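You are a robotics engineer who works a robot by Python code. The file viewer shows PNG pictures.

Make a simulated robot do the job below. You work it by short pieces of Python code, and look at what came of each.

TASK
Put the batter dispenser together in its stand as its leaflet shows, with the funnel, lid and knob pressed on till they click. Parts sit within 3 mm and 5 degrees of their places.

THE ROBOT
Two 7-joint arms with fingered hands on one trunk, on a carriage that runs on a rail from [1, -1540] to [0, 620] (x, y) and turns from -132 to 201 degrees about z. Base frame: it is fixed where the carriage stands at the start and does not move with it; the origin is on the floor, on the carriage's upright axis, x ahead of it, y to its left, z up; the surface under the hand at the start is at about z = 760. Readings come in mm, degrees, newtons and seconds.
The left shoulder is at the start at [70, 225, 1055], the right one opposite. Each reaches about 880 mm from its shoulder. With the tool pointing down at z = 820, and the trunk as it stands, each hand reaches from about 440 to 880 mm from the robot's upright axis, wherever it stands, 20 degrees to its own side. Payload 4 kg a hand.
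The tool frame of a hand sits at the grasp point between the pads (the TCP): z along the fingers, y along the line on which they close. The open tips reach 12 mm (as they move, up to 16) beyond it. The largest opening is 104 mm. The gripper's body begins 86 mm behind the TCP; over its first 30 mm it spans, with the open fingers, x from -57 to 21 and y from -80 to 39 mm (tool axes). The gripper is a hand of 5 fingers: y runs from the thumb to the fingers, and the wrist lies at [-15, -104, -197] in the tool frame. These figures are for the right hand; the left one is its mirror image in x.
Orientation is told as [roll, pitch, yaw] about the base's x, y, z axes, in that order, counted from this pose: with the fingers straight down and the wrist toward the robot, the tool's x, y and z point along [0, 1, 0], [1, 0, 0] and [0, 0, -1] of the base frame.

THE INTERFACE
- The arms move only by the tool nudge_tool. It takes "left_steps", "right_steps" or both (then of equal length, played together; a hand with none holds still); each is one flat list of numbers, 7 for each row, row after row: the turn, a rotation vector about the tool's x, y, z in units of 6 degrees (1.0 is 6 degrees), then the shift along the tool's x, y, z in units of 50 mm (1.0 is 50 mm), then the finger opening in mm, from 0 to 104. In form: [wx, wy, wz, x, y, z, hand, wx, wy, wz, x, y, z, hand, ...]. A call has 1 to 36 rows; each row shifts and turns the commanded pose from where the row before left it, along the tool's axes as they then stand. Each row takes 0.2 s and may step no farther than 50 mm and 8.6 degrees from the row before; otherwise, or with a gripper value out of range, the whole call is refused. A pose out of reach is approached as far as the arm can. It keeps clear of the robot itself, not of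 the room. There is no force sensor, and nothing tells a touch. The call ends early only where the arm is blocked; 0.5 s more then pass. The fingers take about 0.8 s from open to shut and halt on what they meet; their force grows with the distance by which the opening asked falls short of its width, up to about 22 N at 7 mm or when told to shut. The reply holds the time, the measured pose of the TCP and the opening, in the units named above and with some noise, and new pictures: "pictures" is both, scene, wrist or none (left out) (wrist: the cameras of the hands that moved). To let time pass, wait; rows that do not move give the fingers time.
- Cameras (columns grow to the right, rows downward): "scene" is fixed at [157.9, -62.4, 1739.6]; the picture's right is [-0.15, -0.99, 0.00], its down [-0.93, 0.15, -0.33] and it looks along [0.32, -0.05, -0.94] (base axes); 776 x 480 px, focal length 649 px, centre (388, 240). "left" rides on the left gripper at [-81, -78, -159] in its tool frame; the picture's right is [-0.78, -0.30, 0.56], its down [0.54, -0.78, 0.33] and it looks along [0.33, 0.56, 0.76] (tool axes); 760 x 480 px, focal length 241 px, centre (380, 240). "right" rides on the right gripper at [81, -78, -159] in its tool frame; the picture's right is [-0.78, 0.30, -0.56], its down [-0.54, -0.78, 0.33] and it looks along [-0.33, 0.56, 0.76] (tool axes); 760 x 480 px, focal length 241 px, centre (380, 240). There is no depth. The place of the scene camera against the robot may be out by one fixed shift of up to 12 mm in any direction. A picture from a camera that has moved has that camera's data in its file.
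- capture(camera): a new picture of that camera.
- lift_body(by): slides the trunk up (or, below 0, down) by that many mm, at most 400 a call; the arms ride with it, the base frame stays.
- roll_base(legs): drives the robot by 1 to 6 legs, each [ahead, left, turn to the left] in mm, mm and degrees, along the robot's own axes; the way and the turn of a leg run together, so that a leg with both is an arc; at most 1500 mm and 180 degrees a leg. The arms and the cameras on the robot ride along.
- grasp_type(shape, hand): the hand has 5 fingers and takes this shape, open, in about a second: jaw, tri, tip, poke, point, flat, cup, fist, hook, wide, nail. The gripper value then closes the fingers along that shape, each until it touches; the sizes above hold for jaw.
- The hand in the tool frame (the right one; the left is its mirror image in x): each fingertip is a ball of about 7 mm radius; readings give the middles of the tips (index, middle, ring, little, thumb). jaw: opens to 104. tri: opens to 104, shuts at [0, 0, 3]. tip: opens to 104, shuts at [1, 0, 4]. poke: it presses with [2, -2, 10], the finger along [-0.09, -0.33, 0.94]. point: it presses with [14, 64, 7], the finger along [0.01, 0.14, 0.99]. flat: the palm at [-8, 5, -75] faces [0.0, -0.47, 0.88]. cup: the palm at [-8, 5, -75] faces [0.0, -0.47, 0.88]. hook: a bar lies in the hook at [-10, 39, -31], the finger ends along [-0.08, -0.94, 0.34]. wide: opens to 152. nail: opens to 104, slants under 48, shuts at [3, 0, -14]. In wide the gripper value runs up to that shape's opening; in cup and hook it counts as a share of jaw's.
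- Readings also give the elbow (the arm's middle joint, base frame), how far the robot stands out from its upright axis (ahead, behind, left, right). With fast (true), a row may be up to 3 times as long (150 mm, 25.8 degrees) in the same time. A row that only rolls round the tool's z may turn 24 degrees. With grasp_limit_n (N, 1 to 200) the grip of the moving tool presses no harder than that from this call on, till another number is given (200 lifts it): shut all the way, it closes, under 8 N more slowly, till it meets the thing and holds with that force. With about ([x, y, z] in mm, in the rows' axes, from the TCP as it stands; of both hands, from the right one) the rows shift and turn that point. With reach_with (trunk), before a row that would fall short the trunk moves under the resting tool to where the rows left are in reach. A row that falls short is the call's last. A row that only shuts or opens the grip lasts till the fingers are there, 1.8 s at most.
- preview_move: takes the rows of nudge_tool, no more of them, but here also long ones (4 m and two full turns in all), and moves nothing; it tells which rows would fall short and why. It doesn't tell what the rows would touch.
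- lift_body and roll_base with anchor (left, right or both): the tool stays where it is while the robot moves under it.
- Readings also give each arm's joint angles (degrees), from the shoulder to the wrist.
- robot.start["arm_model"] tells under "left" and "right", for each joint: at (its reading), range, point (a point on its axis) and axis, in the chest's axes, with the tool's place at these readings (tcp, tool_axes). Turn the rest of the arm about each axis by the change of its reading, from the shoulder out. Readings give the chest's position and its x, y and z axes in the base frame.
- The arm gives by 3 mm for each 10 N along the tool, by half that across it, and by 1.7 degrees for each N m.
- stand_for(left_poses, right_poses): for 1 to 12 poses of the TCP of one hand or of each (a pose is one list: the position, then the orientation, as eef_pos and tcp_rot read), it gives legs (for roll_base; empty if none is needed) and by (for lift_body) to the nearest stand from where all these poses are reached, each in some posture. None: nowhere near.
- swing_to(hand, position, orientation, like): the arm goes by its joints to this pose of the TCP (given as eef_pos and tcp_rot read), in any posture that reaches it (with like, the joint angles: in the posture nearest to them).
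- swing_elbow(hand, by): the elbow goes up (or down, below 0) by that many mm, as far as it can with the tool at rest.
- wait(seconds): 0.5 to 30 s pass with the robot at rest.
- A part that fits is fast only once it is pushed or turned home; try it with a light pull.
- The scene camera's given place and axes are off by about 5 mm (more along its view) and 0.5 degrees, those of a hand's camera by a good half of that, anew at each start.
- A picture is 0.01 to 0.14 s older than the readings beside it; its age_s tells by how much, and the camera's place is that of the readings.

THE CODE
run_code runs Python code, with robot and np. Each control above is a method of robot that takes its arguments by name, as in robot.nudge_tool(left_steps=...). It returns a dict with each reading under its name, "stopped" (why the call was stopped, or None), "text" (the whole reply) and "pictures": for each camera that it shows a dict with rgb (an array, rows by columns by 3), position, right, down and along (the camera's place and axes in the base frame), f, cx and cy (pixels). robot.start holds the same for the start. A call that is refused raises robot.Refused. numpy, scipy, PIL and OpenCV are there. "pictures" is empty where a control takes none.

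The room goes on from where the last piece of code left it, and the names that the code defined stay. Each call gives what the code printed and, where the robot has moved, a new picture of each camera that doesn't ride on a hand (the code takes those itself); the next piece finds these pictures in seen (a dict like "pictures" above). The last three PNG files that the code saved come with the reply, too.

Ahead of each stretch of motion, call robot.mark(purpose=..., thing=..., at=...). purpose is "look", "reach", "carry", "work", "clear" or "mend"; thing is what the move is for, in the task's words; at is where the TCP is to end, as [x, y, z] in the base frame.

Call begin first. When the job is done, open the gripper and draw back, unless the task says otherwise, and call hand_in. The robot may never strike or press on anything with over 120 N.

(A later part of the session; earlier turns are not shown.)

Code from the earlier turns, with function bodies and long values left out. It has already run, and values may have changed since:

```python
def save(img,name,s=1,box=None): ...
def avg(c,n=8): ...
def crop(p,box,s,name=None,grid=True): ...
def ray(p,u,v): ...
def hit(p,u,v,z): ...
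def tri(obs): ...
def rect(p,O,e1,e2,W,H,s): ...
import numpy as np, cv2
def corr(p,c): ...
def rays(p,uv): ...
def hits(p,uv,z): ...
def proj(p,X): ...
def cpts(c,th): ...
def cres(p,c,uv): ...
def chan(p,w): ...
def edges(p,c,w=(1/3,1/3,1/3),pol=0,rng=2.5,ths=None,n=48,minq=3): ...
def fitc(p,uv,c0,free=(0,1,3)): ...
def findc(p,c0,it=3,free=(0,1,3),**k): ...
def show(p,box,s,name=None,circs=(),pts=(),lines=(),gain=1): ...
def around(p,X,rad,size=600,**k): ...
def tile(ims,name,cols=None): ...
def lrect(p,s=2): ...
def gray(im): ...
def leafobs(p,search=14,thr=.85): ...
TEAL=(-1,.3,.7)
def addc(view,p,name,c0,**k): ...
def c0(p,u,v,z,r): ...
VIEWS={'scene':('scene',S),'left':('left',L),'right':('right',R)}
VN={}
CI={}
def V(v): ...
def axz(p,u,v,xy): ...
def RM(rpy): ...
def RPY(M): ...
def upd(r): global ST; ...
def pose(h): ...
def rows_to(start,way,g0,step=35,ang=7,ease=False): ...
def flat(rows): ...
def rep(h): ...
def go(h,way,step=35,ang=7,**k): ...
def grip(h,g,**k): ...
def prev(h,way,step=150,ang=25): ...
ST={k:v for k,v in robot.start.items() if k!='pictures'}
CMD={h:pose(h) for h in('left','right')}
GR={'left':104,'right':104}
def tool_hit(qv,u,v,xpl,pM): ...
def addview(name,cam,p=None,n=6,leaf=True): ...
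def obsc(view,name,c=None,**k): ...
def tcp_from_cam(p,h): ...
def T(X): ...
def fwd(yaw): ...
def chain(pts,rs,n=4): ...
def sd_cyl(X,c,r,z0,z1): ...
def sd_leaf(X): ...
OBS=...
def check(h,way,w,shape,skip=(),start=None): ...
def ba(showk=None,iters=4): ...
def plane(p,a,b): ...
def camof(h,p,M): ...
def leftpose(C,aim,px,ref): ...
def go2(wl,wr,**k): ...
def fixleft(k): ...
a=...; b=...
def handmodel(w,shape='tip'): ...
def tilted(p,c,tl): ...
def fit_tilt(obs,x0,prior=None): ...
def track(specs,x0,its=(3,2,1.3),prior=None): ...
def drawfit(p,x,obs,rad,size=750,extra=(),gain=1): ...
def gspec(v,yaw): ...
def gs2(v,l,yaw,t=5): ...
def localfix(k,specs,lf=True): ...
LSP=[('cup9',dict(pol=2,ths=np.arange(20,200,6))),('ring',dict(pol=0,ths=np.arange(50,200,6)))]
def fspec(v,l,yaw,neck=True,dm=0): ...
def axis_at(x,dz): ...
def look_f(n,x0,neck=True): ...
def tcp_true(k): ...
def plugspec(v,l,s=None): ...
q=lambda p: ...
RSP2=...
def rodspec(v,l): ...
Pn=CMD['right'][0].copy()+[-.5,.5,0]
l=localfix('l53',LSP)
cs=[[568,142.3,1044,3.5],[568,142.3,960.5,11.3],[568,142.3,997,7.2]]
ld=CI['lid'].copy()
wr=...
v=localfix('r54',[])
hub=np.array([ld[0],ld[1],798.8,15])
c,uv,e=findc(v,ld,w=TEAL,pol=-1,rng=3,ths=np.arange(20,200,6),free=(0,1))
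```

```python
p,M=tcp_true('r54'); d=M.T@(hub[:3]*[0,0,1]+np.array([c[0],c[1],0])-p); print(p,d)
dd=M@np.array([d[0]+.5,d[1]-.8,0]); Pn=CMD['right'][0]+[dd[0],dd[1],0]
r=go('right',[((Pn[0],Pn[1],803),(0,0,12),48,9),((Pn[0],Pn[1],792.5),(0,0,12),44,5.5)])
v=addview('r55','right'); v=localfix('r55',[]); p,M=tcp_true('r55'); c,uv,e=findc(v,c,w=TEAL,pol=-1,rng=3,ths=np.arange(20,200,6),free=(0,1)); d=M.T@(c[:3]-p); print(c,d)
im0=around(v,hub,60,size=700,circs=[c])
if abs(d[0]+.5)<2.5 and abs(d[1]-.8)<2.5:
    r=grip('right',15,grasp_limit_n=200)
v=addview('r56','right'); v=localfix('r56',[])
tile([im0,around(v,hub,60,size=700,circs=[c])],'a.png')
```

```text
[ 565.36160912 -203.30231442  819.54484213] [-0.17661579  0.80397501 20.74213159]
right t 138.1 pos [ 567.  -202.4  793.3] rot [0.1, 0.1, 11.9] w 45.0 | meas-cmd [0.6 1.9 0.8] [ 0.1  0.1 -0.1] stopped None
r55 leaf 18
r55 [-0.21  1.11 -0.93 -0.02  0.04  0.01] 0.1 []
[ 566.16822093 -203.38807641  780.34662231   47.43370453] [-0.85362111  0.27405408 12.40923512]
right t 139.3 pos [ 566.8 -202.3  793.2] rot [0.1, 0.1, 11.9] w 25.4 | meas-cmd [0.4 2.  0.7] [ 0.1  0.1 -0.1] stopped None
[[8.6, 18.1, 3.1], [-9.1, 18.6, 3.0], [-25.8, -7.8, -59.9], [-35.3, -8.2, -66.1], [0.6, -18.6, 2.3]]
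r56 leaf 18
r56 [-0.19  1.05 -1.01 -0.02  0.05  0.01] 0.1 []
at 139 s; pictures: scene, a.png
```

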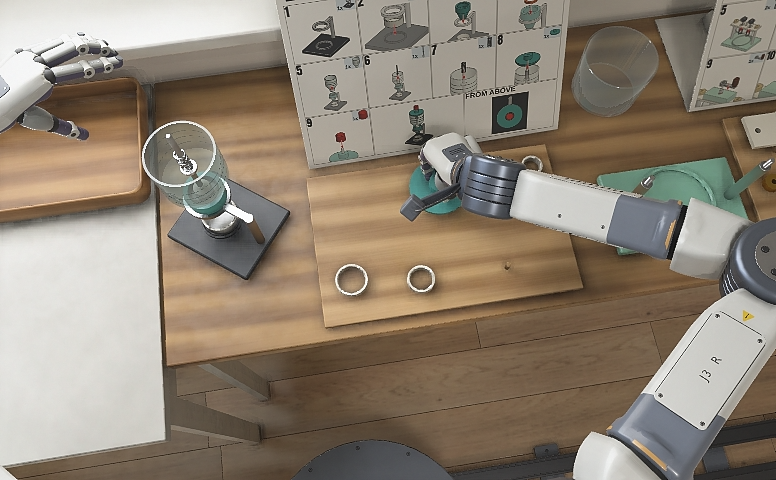

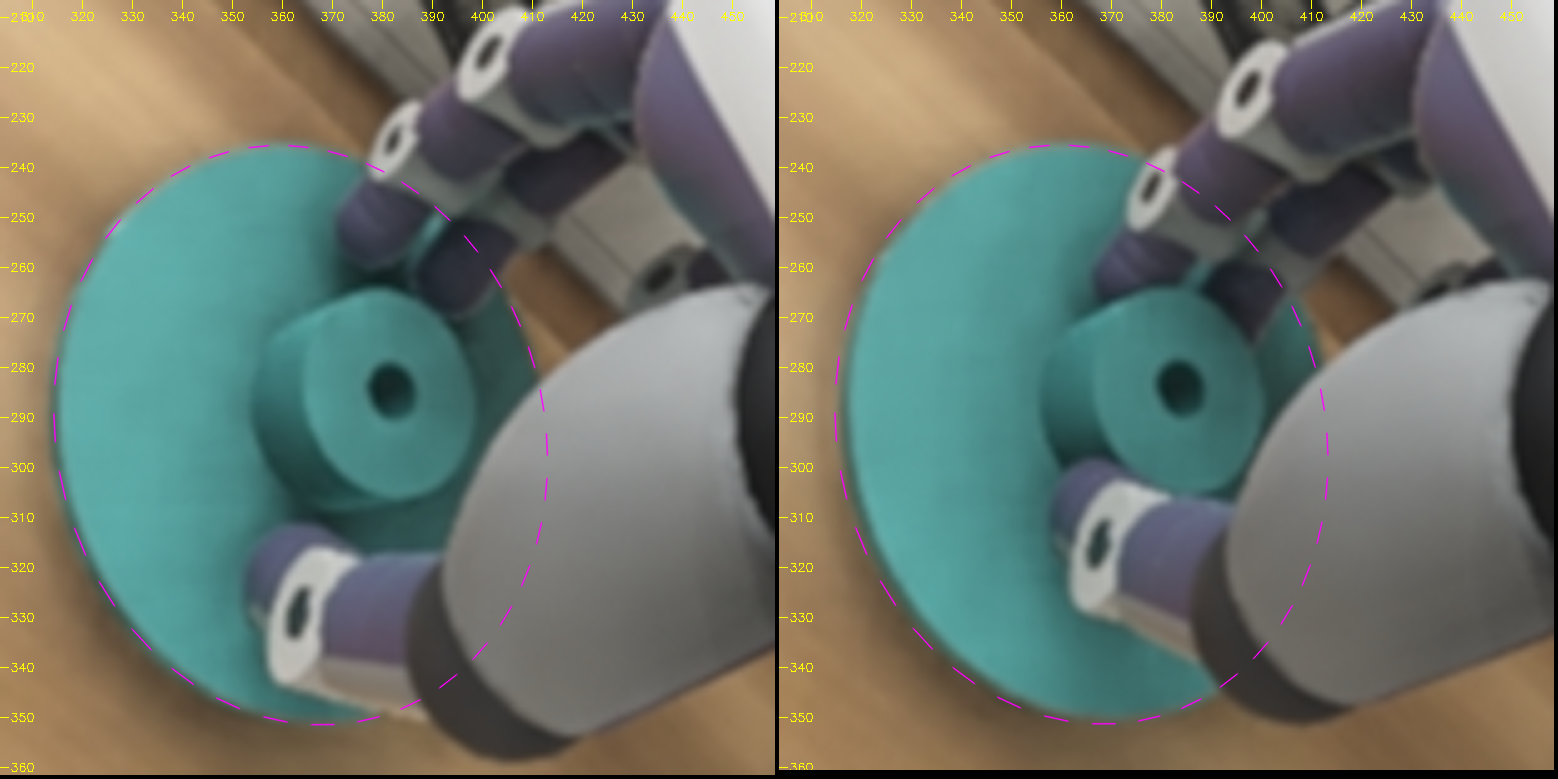

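```python
robot.mark(purpose='carry',thing='lid',at=[568,142,1018])
Pn=CMD['right'][0].copy()
wr=[(Pn+[0,0,8],(0,0,12),None,4),(Pn+[0,3,40],(0,0,12),None,16),((567,-125,965),(0,0,19),None,32),((568,10,1084),(0,0,30),None,36),((568,120,1090),(0,0,37),None,28),((568,140.3,1080),(0,0,38),None,8)]
r=go('right',wr);print(ST['right_fingertips'],ST['right_joint angles'])
avg('right',3)
v=addview('r57','right'); l=addview('l57','left'); l=localfix('l57',LSP); v=localfix('r57',[('cup9',dict(pol=2,ths=np.arange(130,215,6))),('funS',dict(pol=2,ths=np.r_[np.arange(100,215,6)]))])
cs=[[568,142.3,1044,3.5],[568,142.3,1066.5,47.4],[568,142.3,1086,16],[568,142.3,1086,4.5]]
tile([show(v,(270,220,420,370),5,circs=cs+[CI['funS']],gain=1.2),show(l,(420,10,630,220),4,circs=cs)],'a.png')
```

```text
right t 144.2 pos [ 568.8  140.3 1079.8] rot [0.1, -0.1, 37.8] w 24.5 | meas-cmd [ 0.8  0.  -0.2] [ 0.1 -0.  -0.2] stopped None
[[8.6, 18.1, 3.1], [-7.8, 19.0, 3.8], [-25.0, -4.3, -66.6], [-37.0, -4.6, -71.0], [1.8, -20.5, 2.4]] [118.6, 3.0, -91.4, 70.9, -83.0, 67.9, -145.6]
r57 leaf 20
l57 leaf 19
l57 [-0.55  0.36  0.56  0.16 -0.07  0.01] 0.2 [30, 22]
r57 [-0.79 -0.52 -0.73  0.17 -0.02  0.01] 0.17 [15, 20]
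at 144 s; pictures: scene, a.png
```

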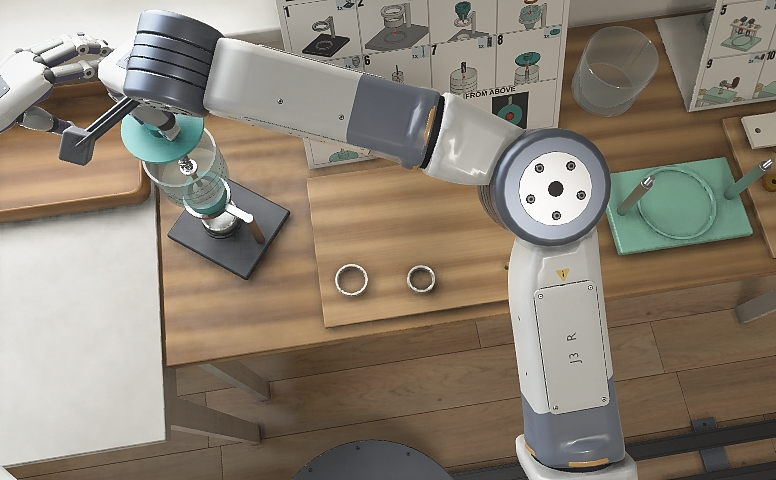

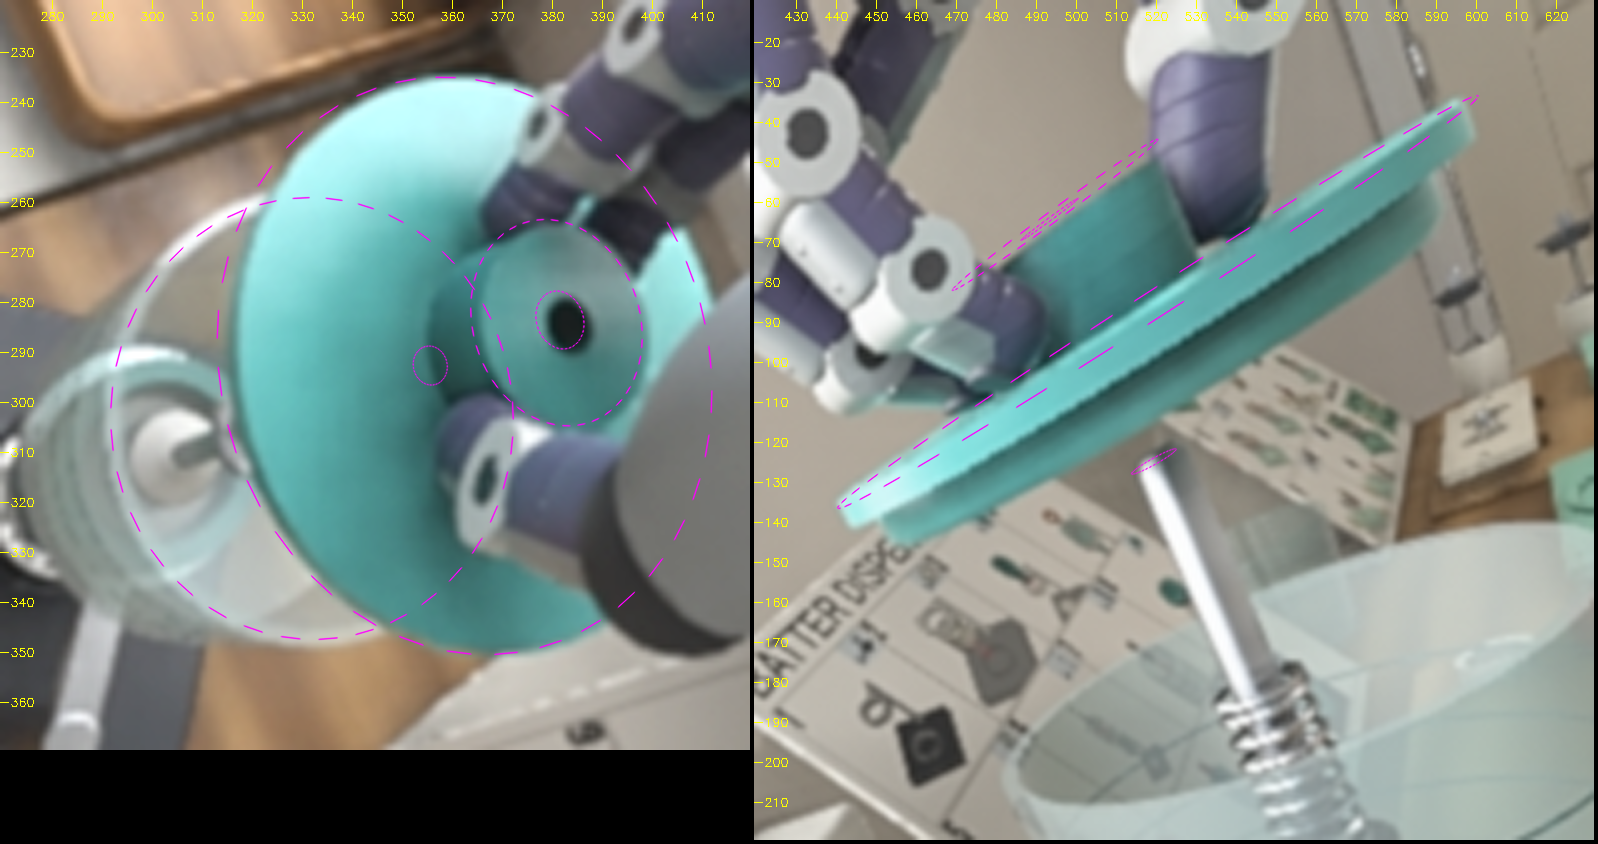

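```python
# lid sizes from the still views on the board
cl=np.array([566.1,-203.4,780.3,47.2])
for k,ths in(('r17',np.arange(0,360,8)),('r54',np.arange(-60,60,6)),('r55',np.arange(40,70,5))):
    pass
hole=np.array([566.1,-203.4,798.8,4.4])
for k in('r17','r54','r55'):
    obsc(k,'hole',hole,pol=1,rng=1.5,ths=np.arange(0,360,15))
obsc('scene','hole',hole,pol=1,rng=1.2,ths=np.arange(0,360,20)); obsc('right','hole',hole,pol=1,rng=1.2,ths=np.arange(0,360,20))
ba(['hole','lid','ring','nozS'])
rodtop=tri([(V('r53'),363.7,291.3),(V('l53'),520.8,124.3),(V('r47'),360.3,291.3)]);print(rodtop)
v=localfix('r57',[('cup9',dict(pol=2,ths=np.arange(130,215,6))),('funS',dict(pol=2,ths=np.r_[np.arange(100,215,6)]))]); l=localfix('l57',LSP)
show(l,(430,20,615,160),8,'a.png');
```

```text
r17 hole [ 566.  -202.9  798.8    4.5] 24 0.06
r54 hole [ 565.9 -203.1  798.8    4.3] 24 0.05
r55 hole [ 566.1 -203.3  798.8    4.3] 24 0.08
scene hole [ 565.9 -203.1  798.8    4.5] 18 0.07
right hole [ 566.  -202.9  798.8    4. ] 18 0.04
rms 0.205 {'scene': [-3.9, 2.72, 9.41, 0.34, -0.01, 0.09], 'left': [0.6, -0.3, 2.35, -0.25, 0.1, 0.23], 'right': [-0.78, 0.72, 0.56, 0.2, -0.06, -0.22]}
  {'r56': [-0.09, 0.61, -0.84, -0.02, 0.05, 0.01], 'r57': [-0.3, -0.66, -0.01, 0.09, -0.03, 0.03], 'l57': [-0.71, -0.26, 0.17, 0.07, -0.02, -0.04]}
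hole [ 566.3 -202.6  798.8    4.4] [0.4 0.3 0.6 0. ]
lid [ 566.4 -202.7  780.1   47.5] [0.4 0.4 0.5 0.1]
nozS [568.2 142.5 888.7  28.8] [0.4 0.4 0.5 0.1]
ring [567.9 143.1 868.2  34.2] [0.4 0.3 0.5 0. ]
(array([ 567.78374018,  142.49668145, 1044.68604163]), [array([-0.3,  0. ]), array([-1.1,  0.1]), array([-0.2,  0.5])])
r57 [-0.1  -0.51 -1.06  0.17 -0.09  0.03] 0.18 [15, 20]
l57 [-0.29  0.44 -0.1   0.16 -0.09  0.02] 0.19 [30, 22]
at 144 s; pictures: a.png
```

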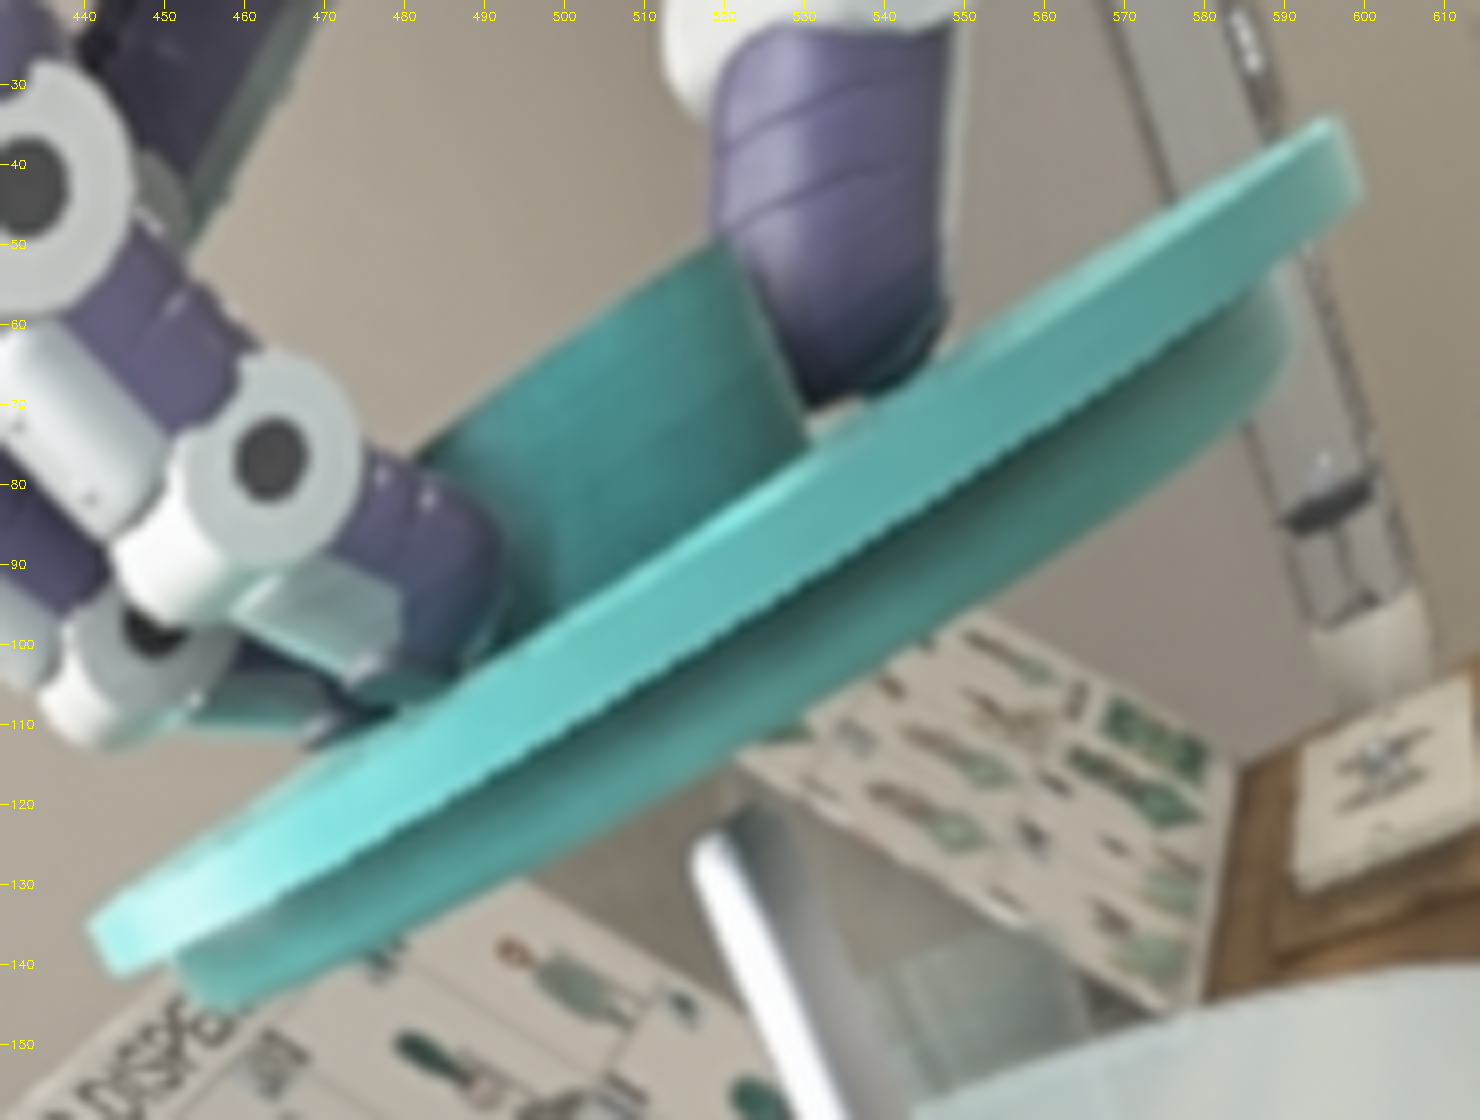

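```python
import inspect
print([k for k in VIEWS if '5' in k][-8:])
R=V('r57');L=V('l57')
print(R['position'],L['position'])
from PIL import Image
Image.fromarray(R['rgb'].astype(np.uint8)).resize((1520,960),Image.BICUBIC).save('a.png')
Image.fromarray(L['rgb'].astype(np.uint8)).resize((1520,960),Image.BICUBIC).save('b.png')
import dis
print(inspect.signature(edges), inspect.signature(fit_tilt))
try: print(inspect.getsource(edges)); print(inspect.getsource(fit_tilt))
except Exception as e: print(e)
```

```text
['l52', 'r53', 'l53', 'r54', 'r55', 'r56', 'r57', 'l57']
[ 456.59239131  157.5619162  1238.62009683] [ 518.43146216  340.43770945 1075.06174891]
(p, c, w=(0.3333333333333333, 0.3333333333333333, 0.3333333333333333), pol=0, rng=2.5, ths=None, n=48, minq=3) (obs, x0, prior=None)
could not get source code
at 144 s; pictures: a.png, b.png
```

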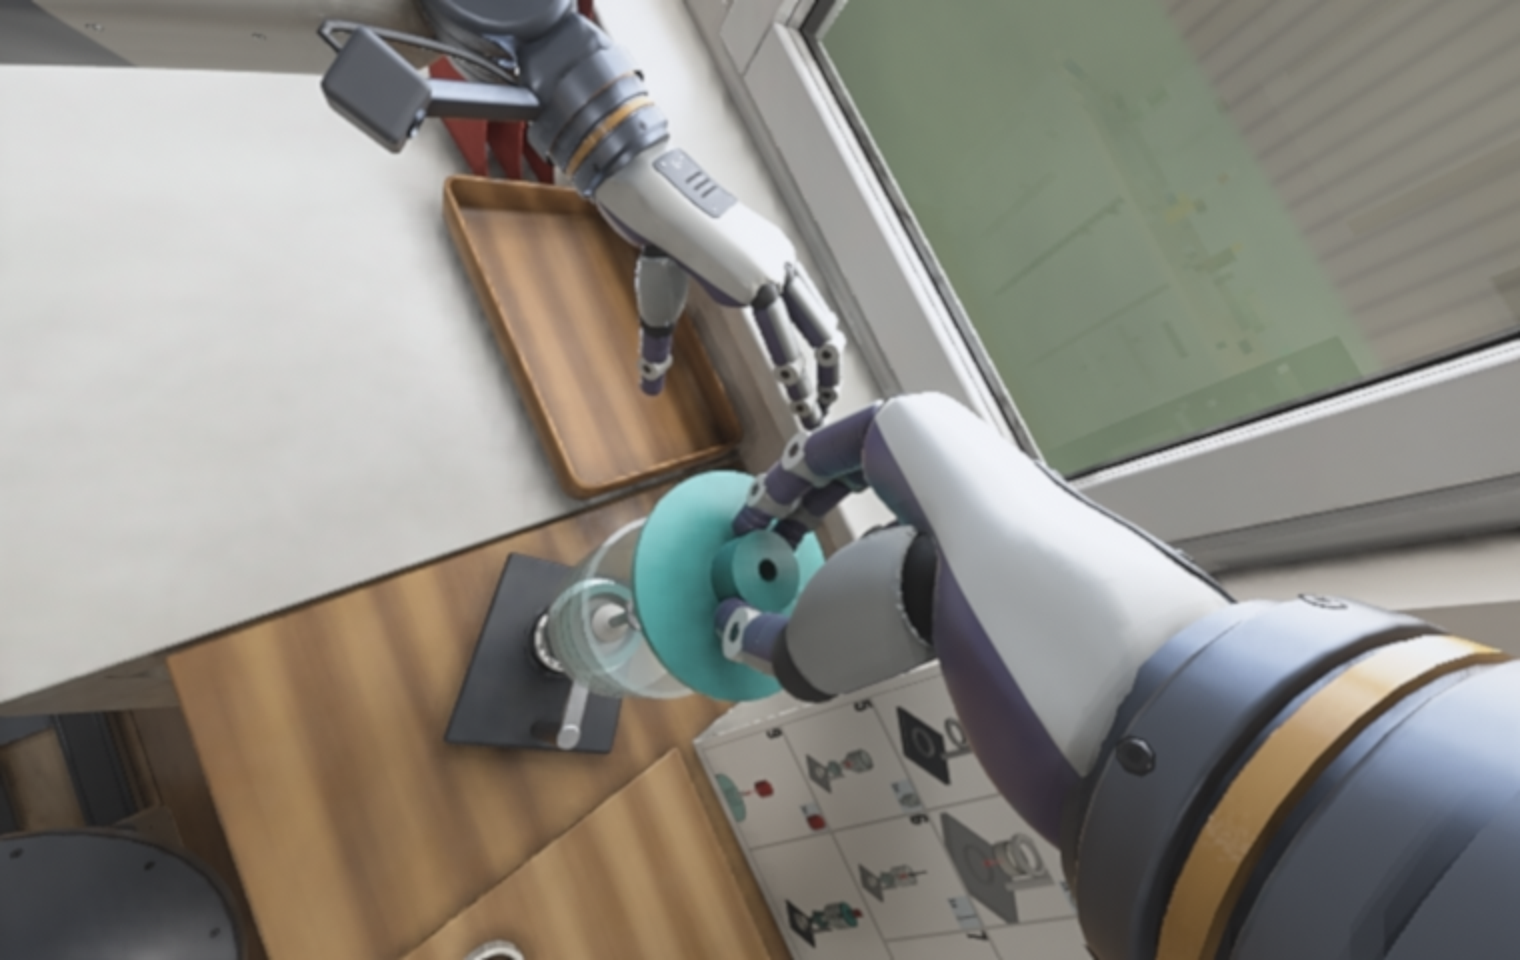

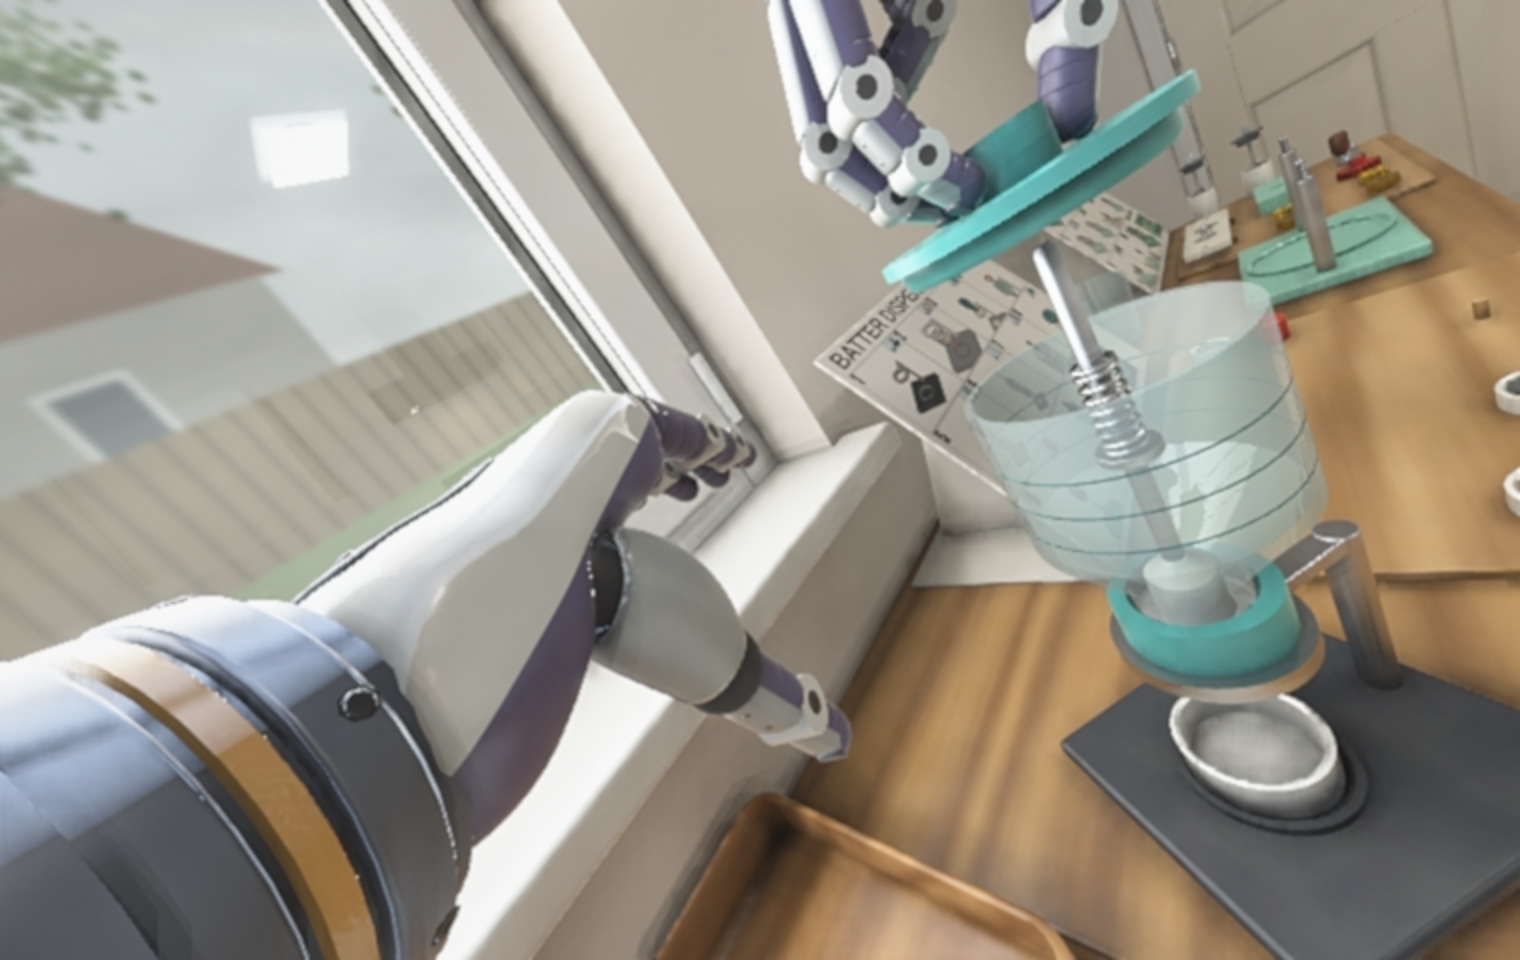

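```python
R=V('r57');L=V('l57')
x0=[568.8,141.5,1066.5,0,0]
print(TEAL)
im=show(R,(305,225,425,360),8,'a.png',circs=[[568.8,141.5,1066.5,47.3],[568.8,141.5,1062.5,47.3],[568.8,141.5,1085,16],[568.8,141.5,1085,4.4]])
im=show(L,(430,20,610,160),7,'b.png',circs=[[568.8,141.5,1066.5,47.3],[568.8,141.5,1062.5,47.3],[568.8,141.5,1055.5,42.5],[568.8,141.5,1085,16]])
print(CI['lid'],CI['hole'])
```

```text
(-1, 0.3, 0.7)
[ 566.42143309 -202.744934    780.10334594   47.49740947] [ 566.32183078 -202.63903964  798.79360977    4.35903302]
at 144 s; pictures: a.png, b.png
```

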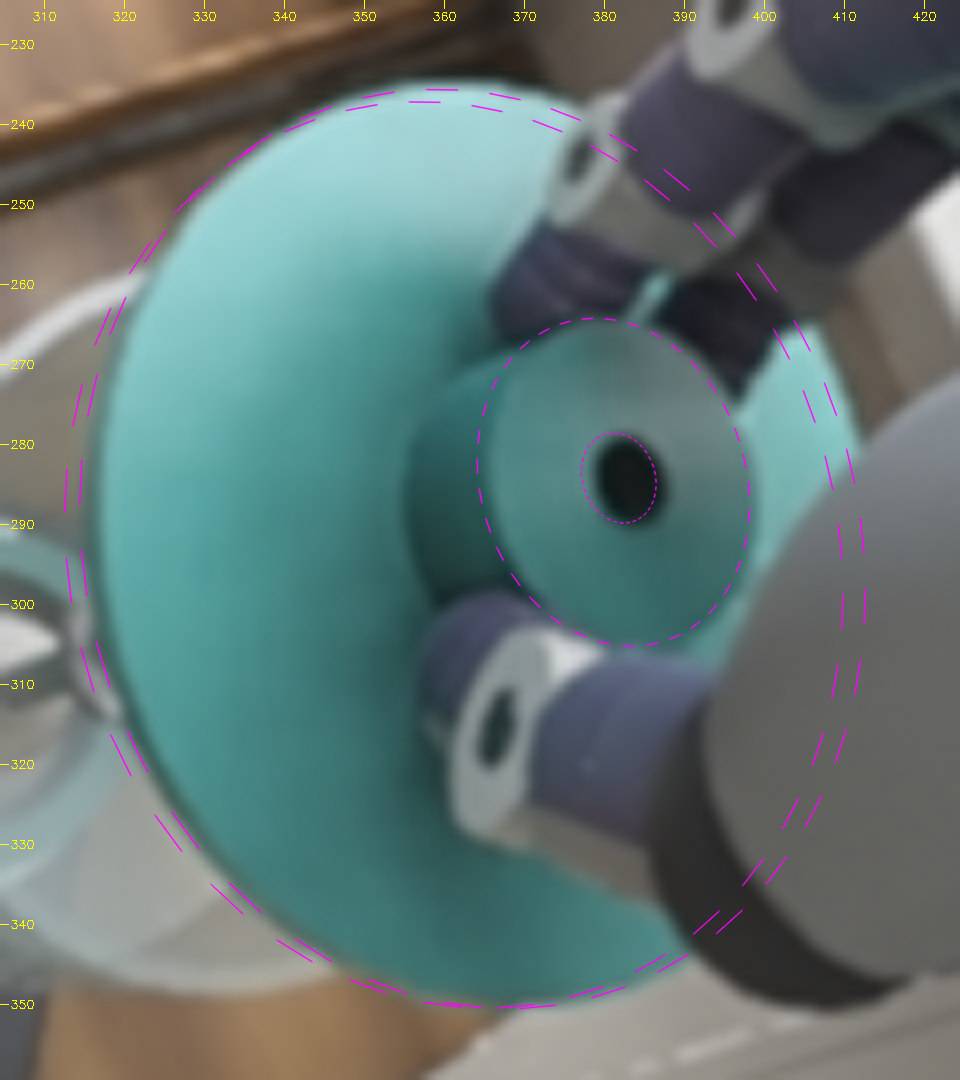

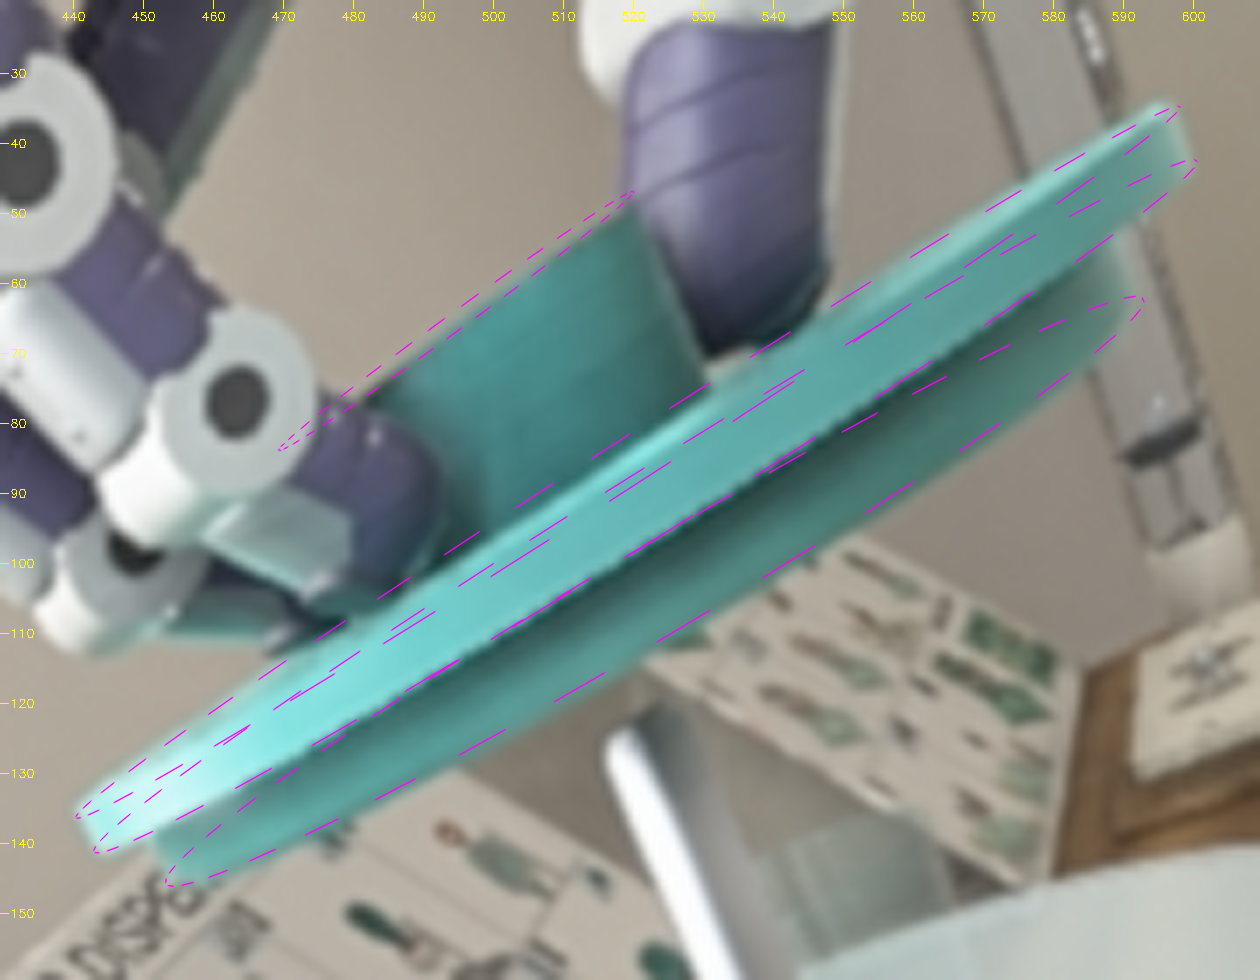

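```python
print(VN['r57'].round(2),VN['l57'].round(2))
def lid_specs(R,L):
    return [(R,0,47.4,dict(w=TEAL,pol=0,ths=np.r_[np.arange(55,135,5),np.arange(225,262,5),np.arange(350,372,4)])),
            (R,18.7,4.36,dict(pol=0,n=24)),
            (L,-4,47.4,dict(pol=0,ths=np.arange(25,185,6))),
           ]
for sp in [lid_specs(R,L)]:
    x,obs=track(sp,[569.5,141.5,1066.5,0,0])
    tile([drawfit(R,x,obs,60),drawfit(L,x,obs,60,extra=[(0,47.4),(-11,42.5),(18.7,16)])]).save('a.png') if False else None
    a=drawfit(R,x,obs,60); b=drawfit(L,x,obs,60,extra=[(0,47.4),(-11,42.5),(18.7,16)])
    a.save('a.png'); b.save('b.png')
print(proj(L,np.array([567.8,142.5,1044.7])))
```

```text
[-0.1  -0.51 -1.06  0.17 -0.09  0.03] [-0.29  0.44 -0.1   0.16 -0.09  0.02]
fit [ 570.3  141.  1066.     0.6   -0.2] 0.28 [27, 24, 24]
Traceback (most recent call last):
  File "code89", line 11, in <module>
    a.save('a.png'); b.save('b.png')
    ^^^^^^
AttributeError: 'numpy.ndarray' object has no attribute 'save'. Did you mean: 'ravel'?
at 144 s; pictures: none, as the robot has not moved
```

```python
Image.fromarray(np.hstack([a,b]).astype(np.uint8)).save('a.png')
print(proj(L,np.array([567.8,142.5,1044.7])))
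ax=[np.array([[567.8,142.5,z] for z in (860,1044.7,1090)])]
try:
    show(R,(255,255,345,360),9,'b.png',pts=[proj(R,np.array([[567.8,142.5,z] for z in np.arange(880,1045,10)]))],circs=[[567.5,142,1002,46]])
    show(L,(490,100,620,300),6,'c.png',pts=[proj(L,np.array([[567.8,142.5,z] for z in np.arange(904.7,1066,10)]))],circs=[[567.5,142,1002,46],[567.8,142.5,1044.7,3.6]])
except Exception as e: print(e)
```

```text
Traceback (most recent call last):
  File "code90", line 1, in <module>
    Image.fromarray(np.hstack([a,b]).astype(np.uint8)).save('a.png')
                    ~~~~~~~~~^^^^^^^
ValueError: all the input array dimensions except for the concatenation axis must match exactly, but along dimension 0, the array at index 0 has size 710 and the array at index 1 has size 712
at 144 s; pictures: none, as the robot has not moved
```

```python
Image.fromarray(np.hstack([a[:700],b[:700]]).astype(np.uint8)).save('a.png')
print(proj(L,np.array([567.8,142.5,1044.7])))
show(R,(255,255,345,360),9,'b.png',pts=[proj(R,np.array([[567.8,142.5,z] for z in np.arange(880,1045,10)]))],circs=[[567.5,142,1002,46]])
show(L,(470,100,650,300),6,'c.png',pts=[proj(L,np.array([[567.8,142.5,z] for z in np.arange(904.7,1066,10)]))],circs=[[567.5,142,1002,46],[567.8,142.5,1044.7,3.6]]);
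```

```text
[519.31109744 123.55084912]
at 144 s; pictures: a.png, b.png, c.png
```

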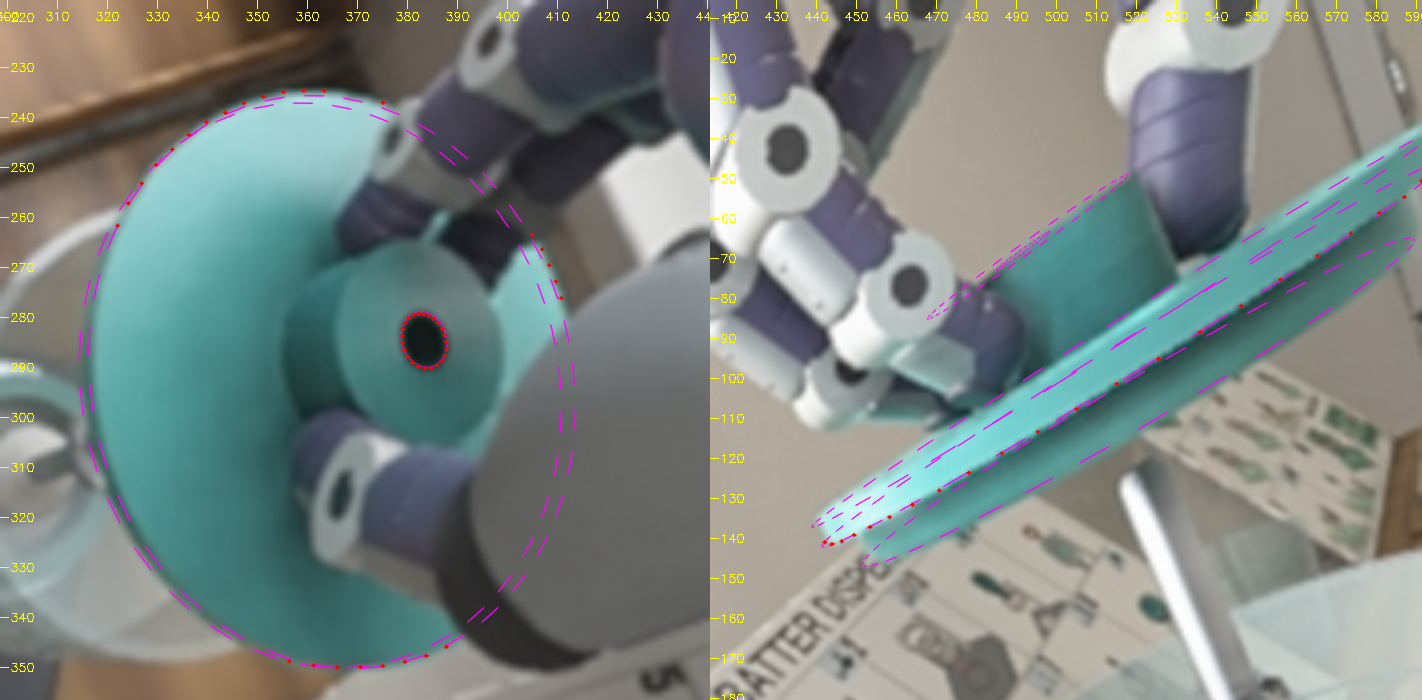

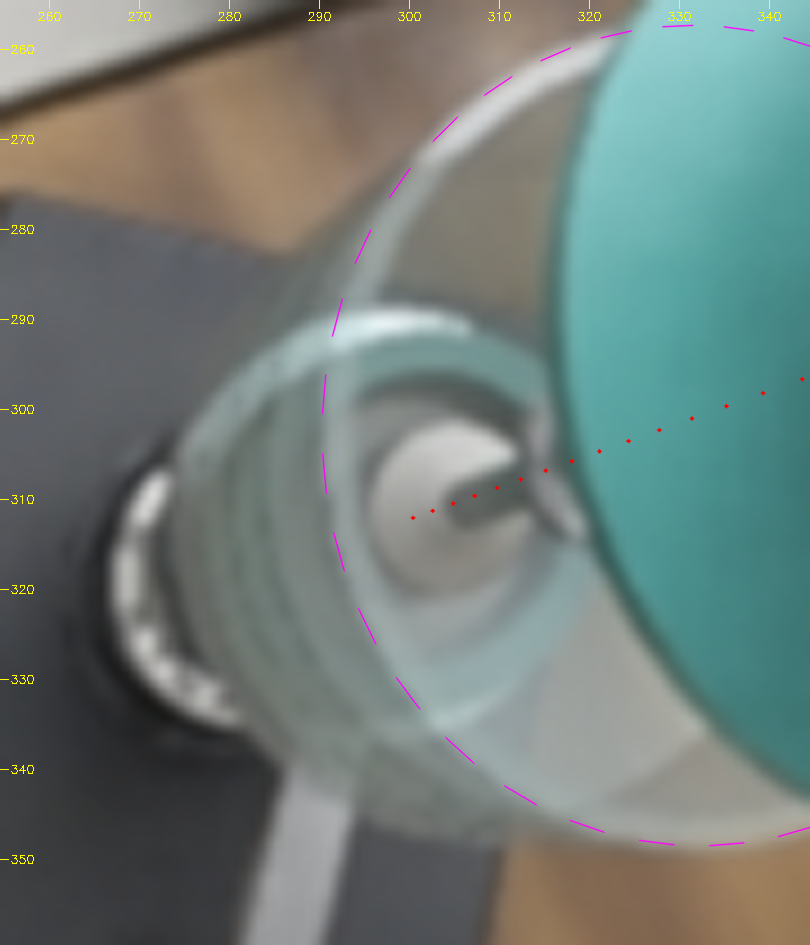

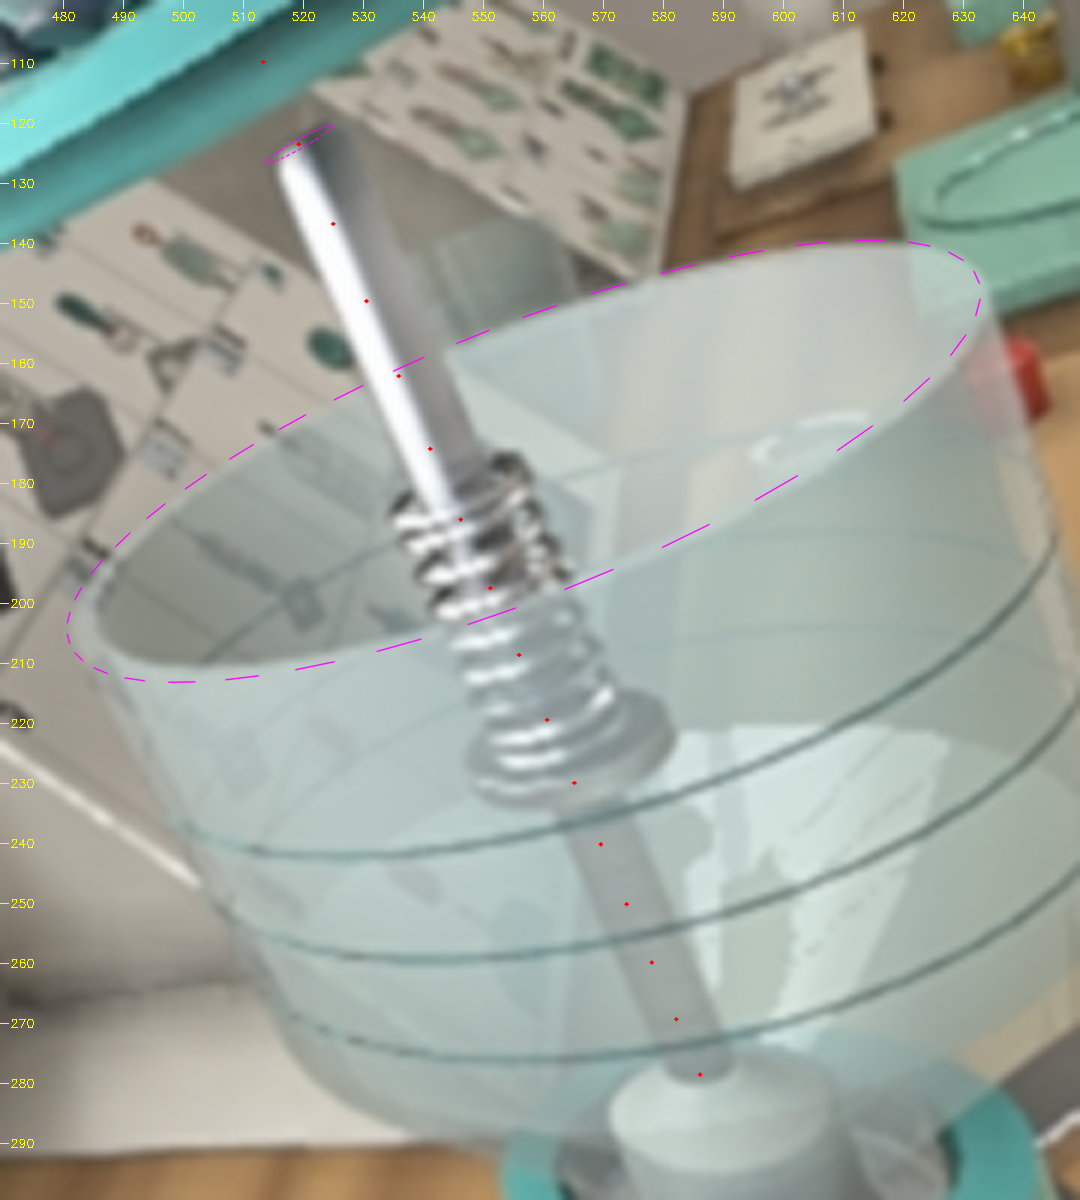

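```python
import cv2
from PIL import ImageDraw
def rect(p,c,zr,hw=55,s=10,name=None,gain=1,grid=5):
    d=np.array([c[0],c[1],0])-p['position']*[1,1,0]; d/=np.linalg.norm(d); e=np.array([d[1],-d[0],0])
    us=np.arange(-hw,hw+1e-6,1/s); zs=np.arange(zr[1],zr[0]-1e-6,-1/s)
    X=np.array([c[0],c[1],0])+us[None,:,None]*e+zs[:,None,None]*np.array([0,0,1.])
    uv=proj(p,X.reshape(-1,3)).reshape(len(zs),len(us),2).astype(np.float32)
    im=cv2.remap(p['rgb'].astype(np.float32),uv[...,0],uv[...,1],cv2.INTER_CUBIC)
    if name:
        I=Image.fromarray(np.clip(im*gain,0,255).astype(np.uint8)); D=ImageDraw.Draw(I)
        for u in np.arange(-(hw//grid)*grid,hw+1,grid):
            x=(u+hw)*s; D.line([(x,0),(x,10)],fill=(255,255,0)); D.text((x+2,10),'%d'%u,fill=(255,255,0))
        for z in np.arange(np.ceil(zr[0]/grid)*grid,zr[1],grid):
            y=(zr[1]-z)*s; D.line([(0,y),(10,y)],fill=(255,255,0)); D.text((12,y-5),'%d'%z,fill=(255,255,0))
        for y in range(0,len(zs),12): D.line([(hw*s,y),(hw*s,y+3)],fill=(255,0,255))
        I.save(name)
    return im,us,zs,e
im,us,zs,e=rect(L,(567.8,142.5),(985,1092),name='a.png'); print(e)
def prof(im,us,zs,z0,z1,w=(1/3,1/3,1/3)):
    m=(zs>=z0)&(zs<=z1); return (im[m]@np.array(w)).mean(0)
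def pk(pr,us,lo,hi,sg=0):
    from scipy.ndimage import gaussian_filter1d as gf
    g=gf(pr,3,order=1); m=(us>=lo)&(us<=hi); gg=np.abs(g) if sg==0 else g*sg
    return round(float(us[m][np.argmax(gg[m])]),2)
pr=prof(im,us,zs,1063,1065.5,TEAL); a_,b_=pk(pr,us,-55,-42,1),pk(pr,us,42,55,-1); print('disc',a_,b_,(a_+b_)/2)
pr=prof(im,us,zs,1057,1060,TEAL); a_,b_=pk(pr,us,-50,-38,1),pk(pr,us,36,48,-1); print('skirt',a_,b_,(a_+b_)/2)
for z in (1040,1032,1024,1016,1008):
    pr=prof(im,us,zs,z-2,z+2); print(z,pk(pr,us,-7,-.5,1),pk(pr,us,3,7),pr[(us>-6)&(us<8)][::5].round())
```

```text
[-0.97027602 -0.24200092  0.        ]
disc -48.6 47.2 -0.6999999999999993
skirt -43.4 42.1 -0.6499999999999986
1040 -2.9 6.9 [114. 113. 114. 114. 111. 119. 164. 225. 251. 253. 251. 239. 200. 144. 104.  95.  99. 103. 108. 112. 117. 123. 128. 129. 128. 126. 130. 141.]
1032 -2.9 4.9 [167. 164. 153. 141. 128. 134. 181. 235. 253. 253. 253. 252. 233. 188. 149. 137. 139. 141. 145. 147. 149. 147. 140. 135. 135. 135. 135. 135.]
1024 -2.8 6.2 [123. 122. 130. 144. 158. 169. 195. 235. 252. 253. 253. 249. 224. 179. 148. 143. 147. 151. 154. 158. 160. 159. 155. 151. 146. 139. 136. 141.]
1016 -2.8 6.5 [183. 183. 182. 174. 163. 161. 188. 232. 252. 253. 253. 245. 214. 169. 141. 136. 140. 143. 147. 150. 152. 158. 164. 165. 161. 153. 145. 143.]
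1008 -2.7 4.7 [181. 182. 182. 182. 179. 173. 187. 227. 250. 252. 251. 239. 206. 163. 138. 134. 137. 140. 142. 140. 138. 157. 189. 201. 200. 199. 198. 195.]
at 144 s; pictures: a.png
```

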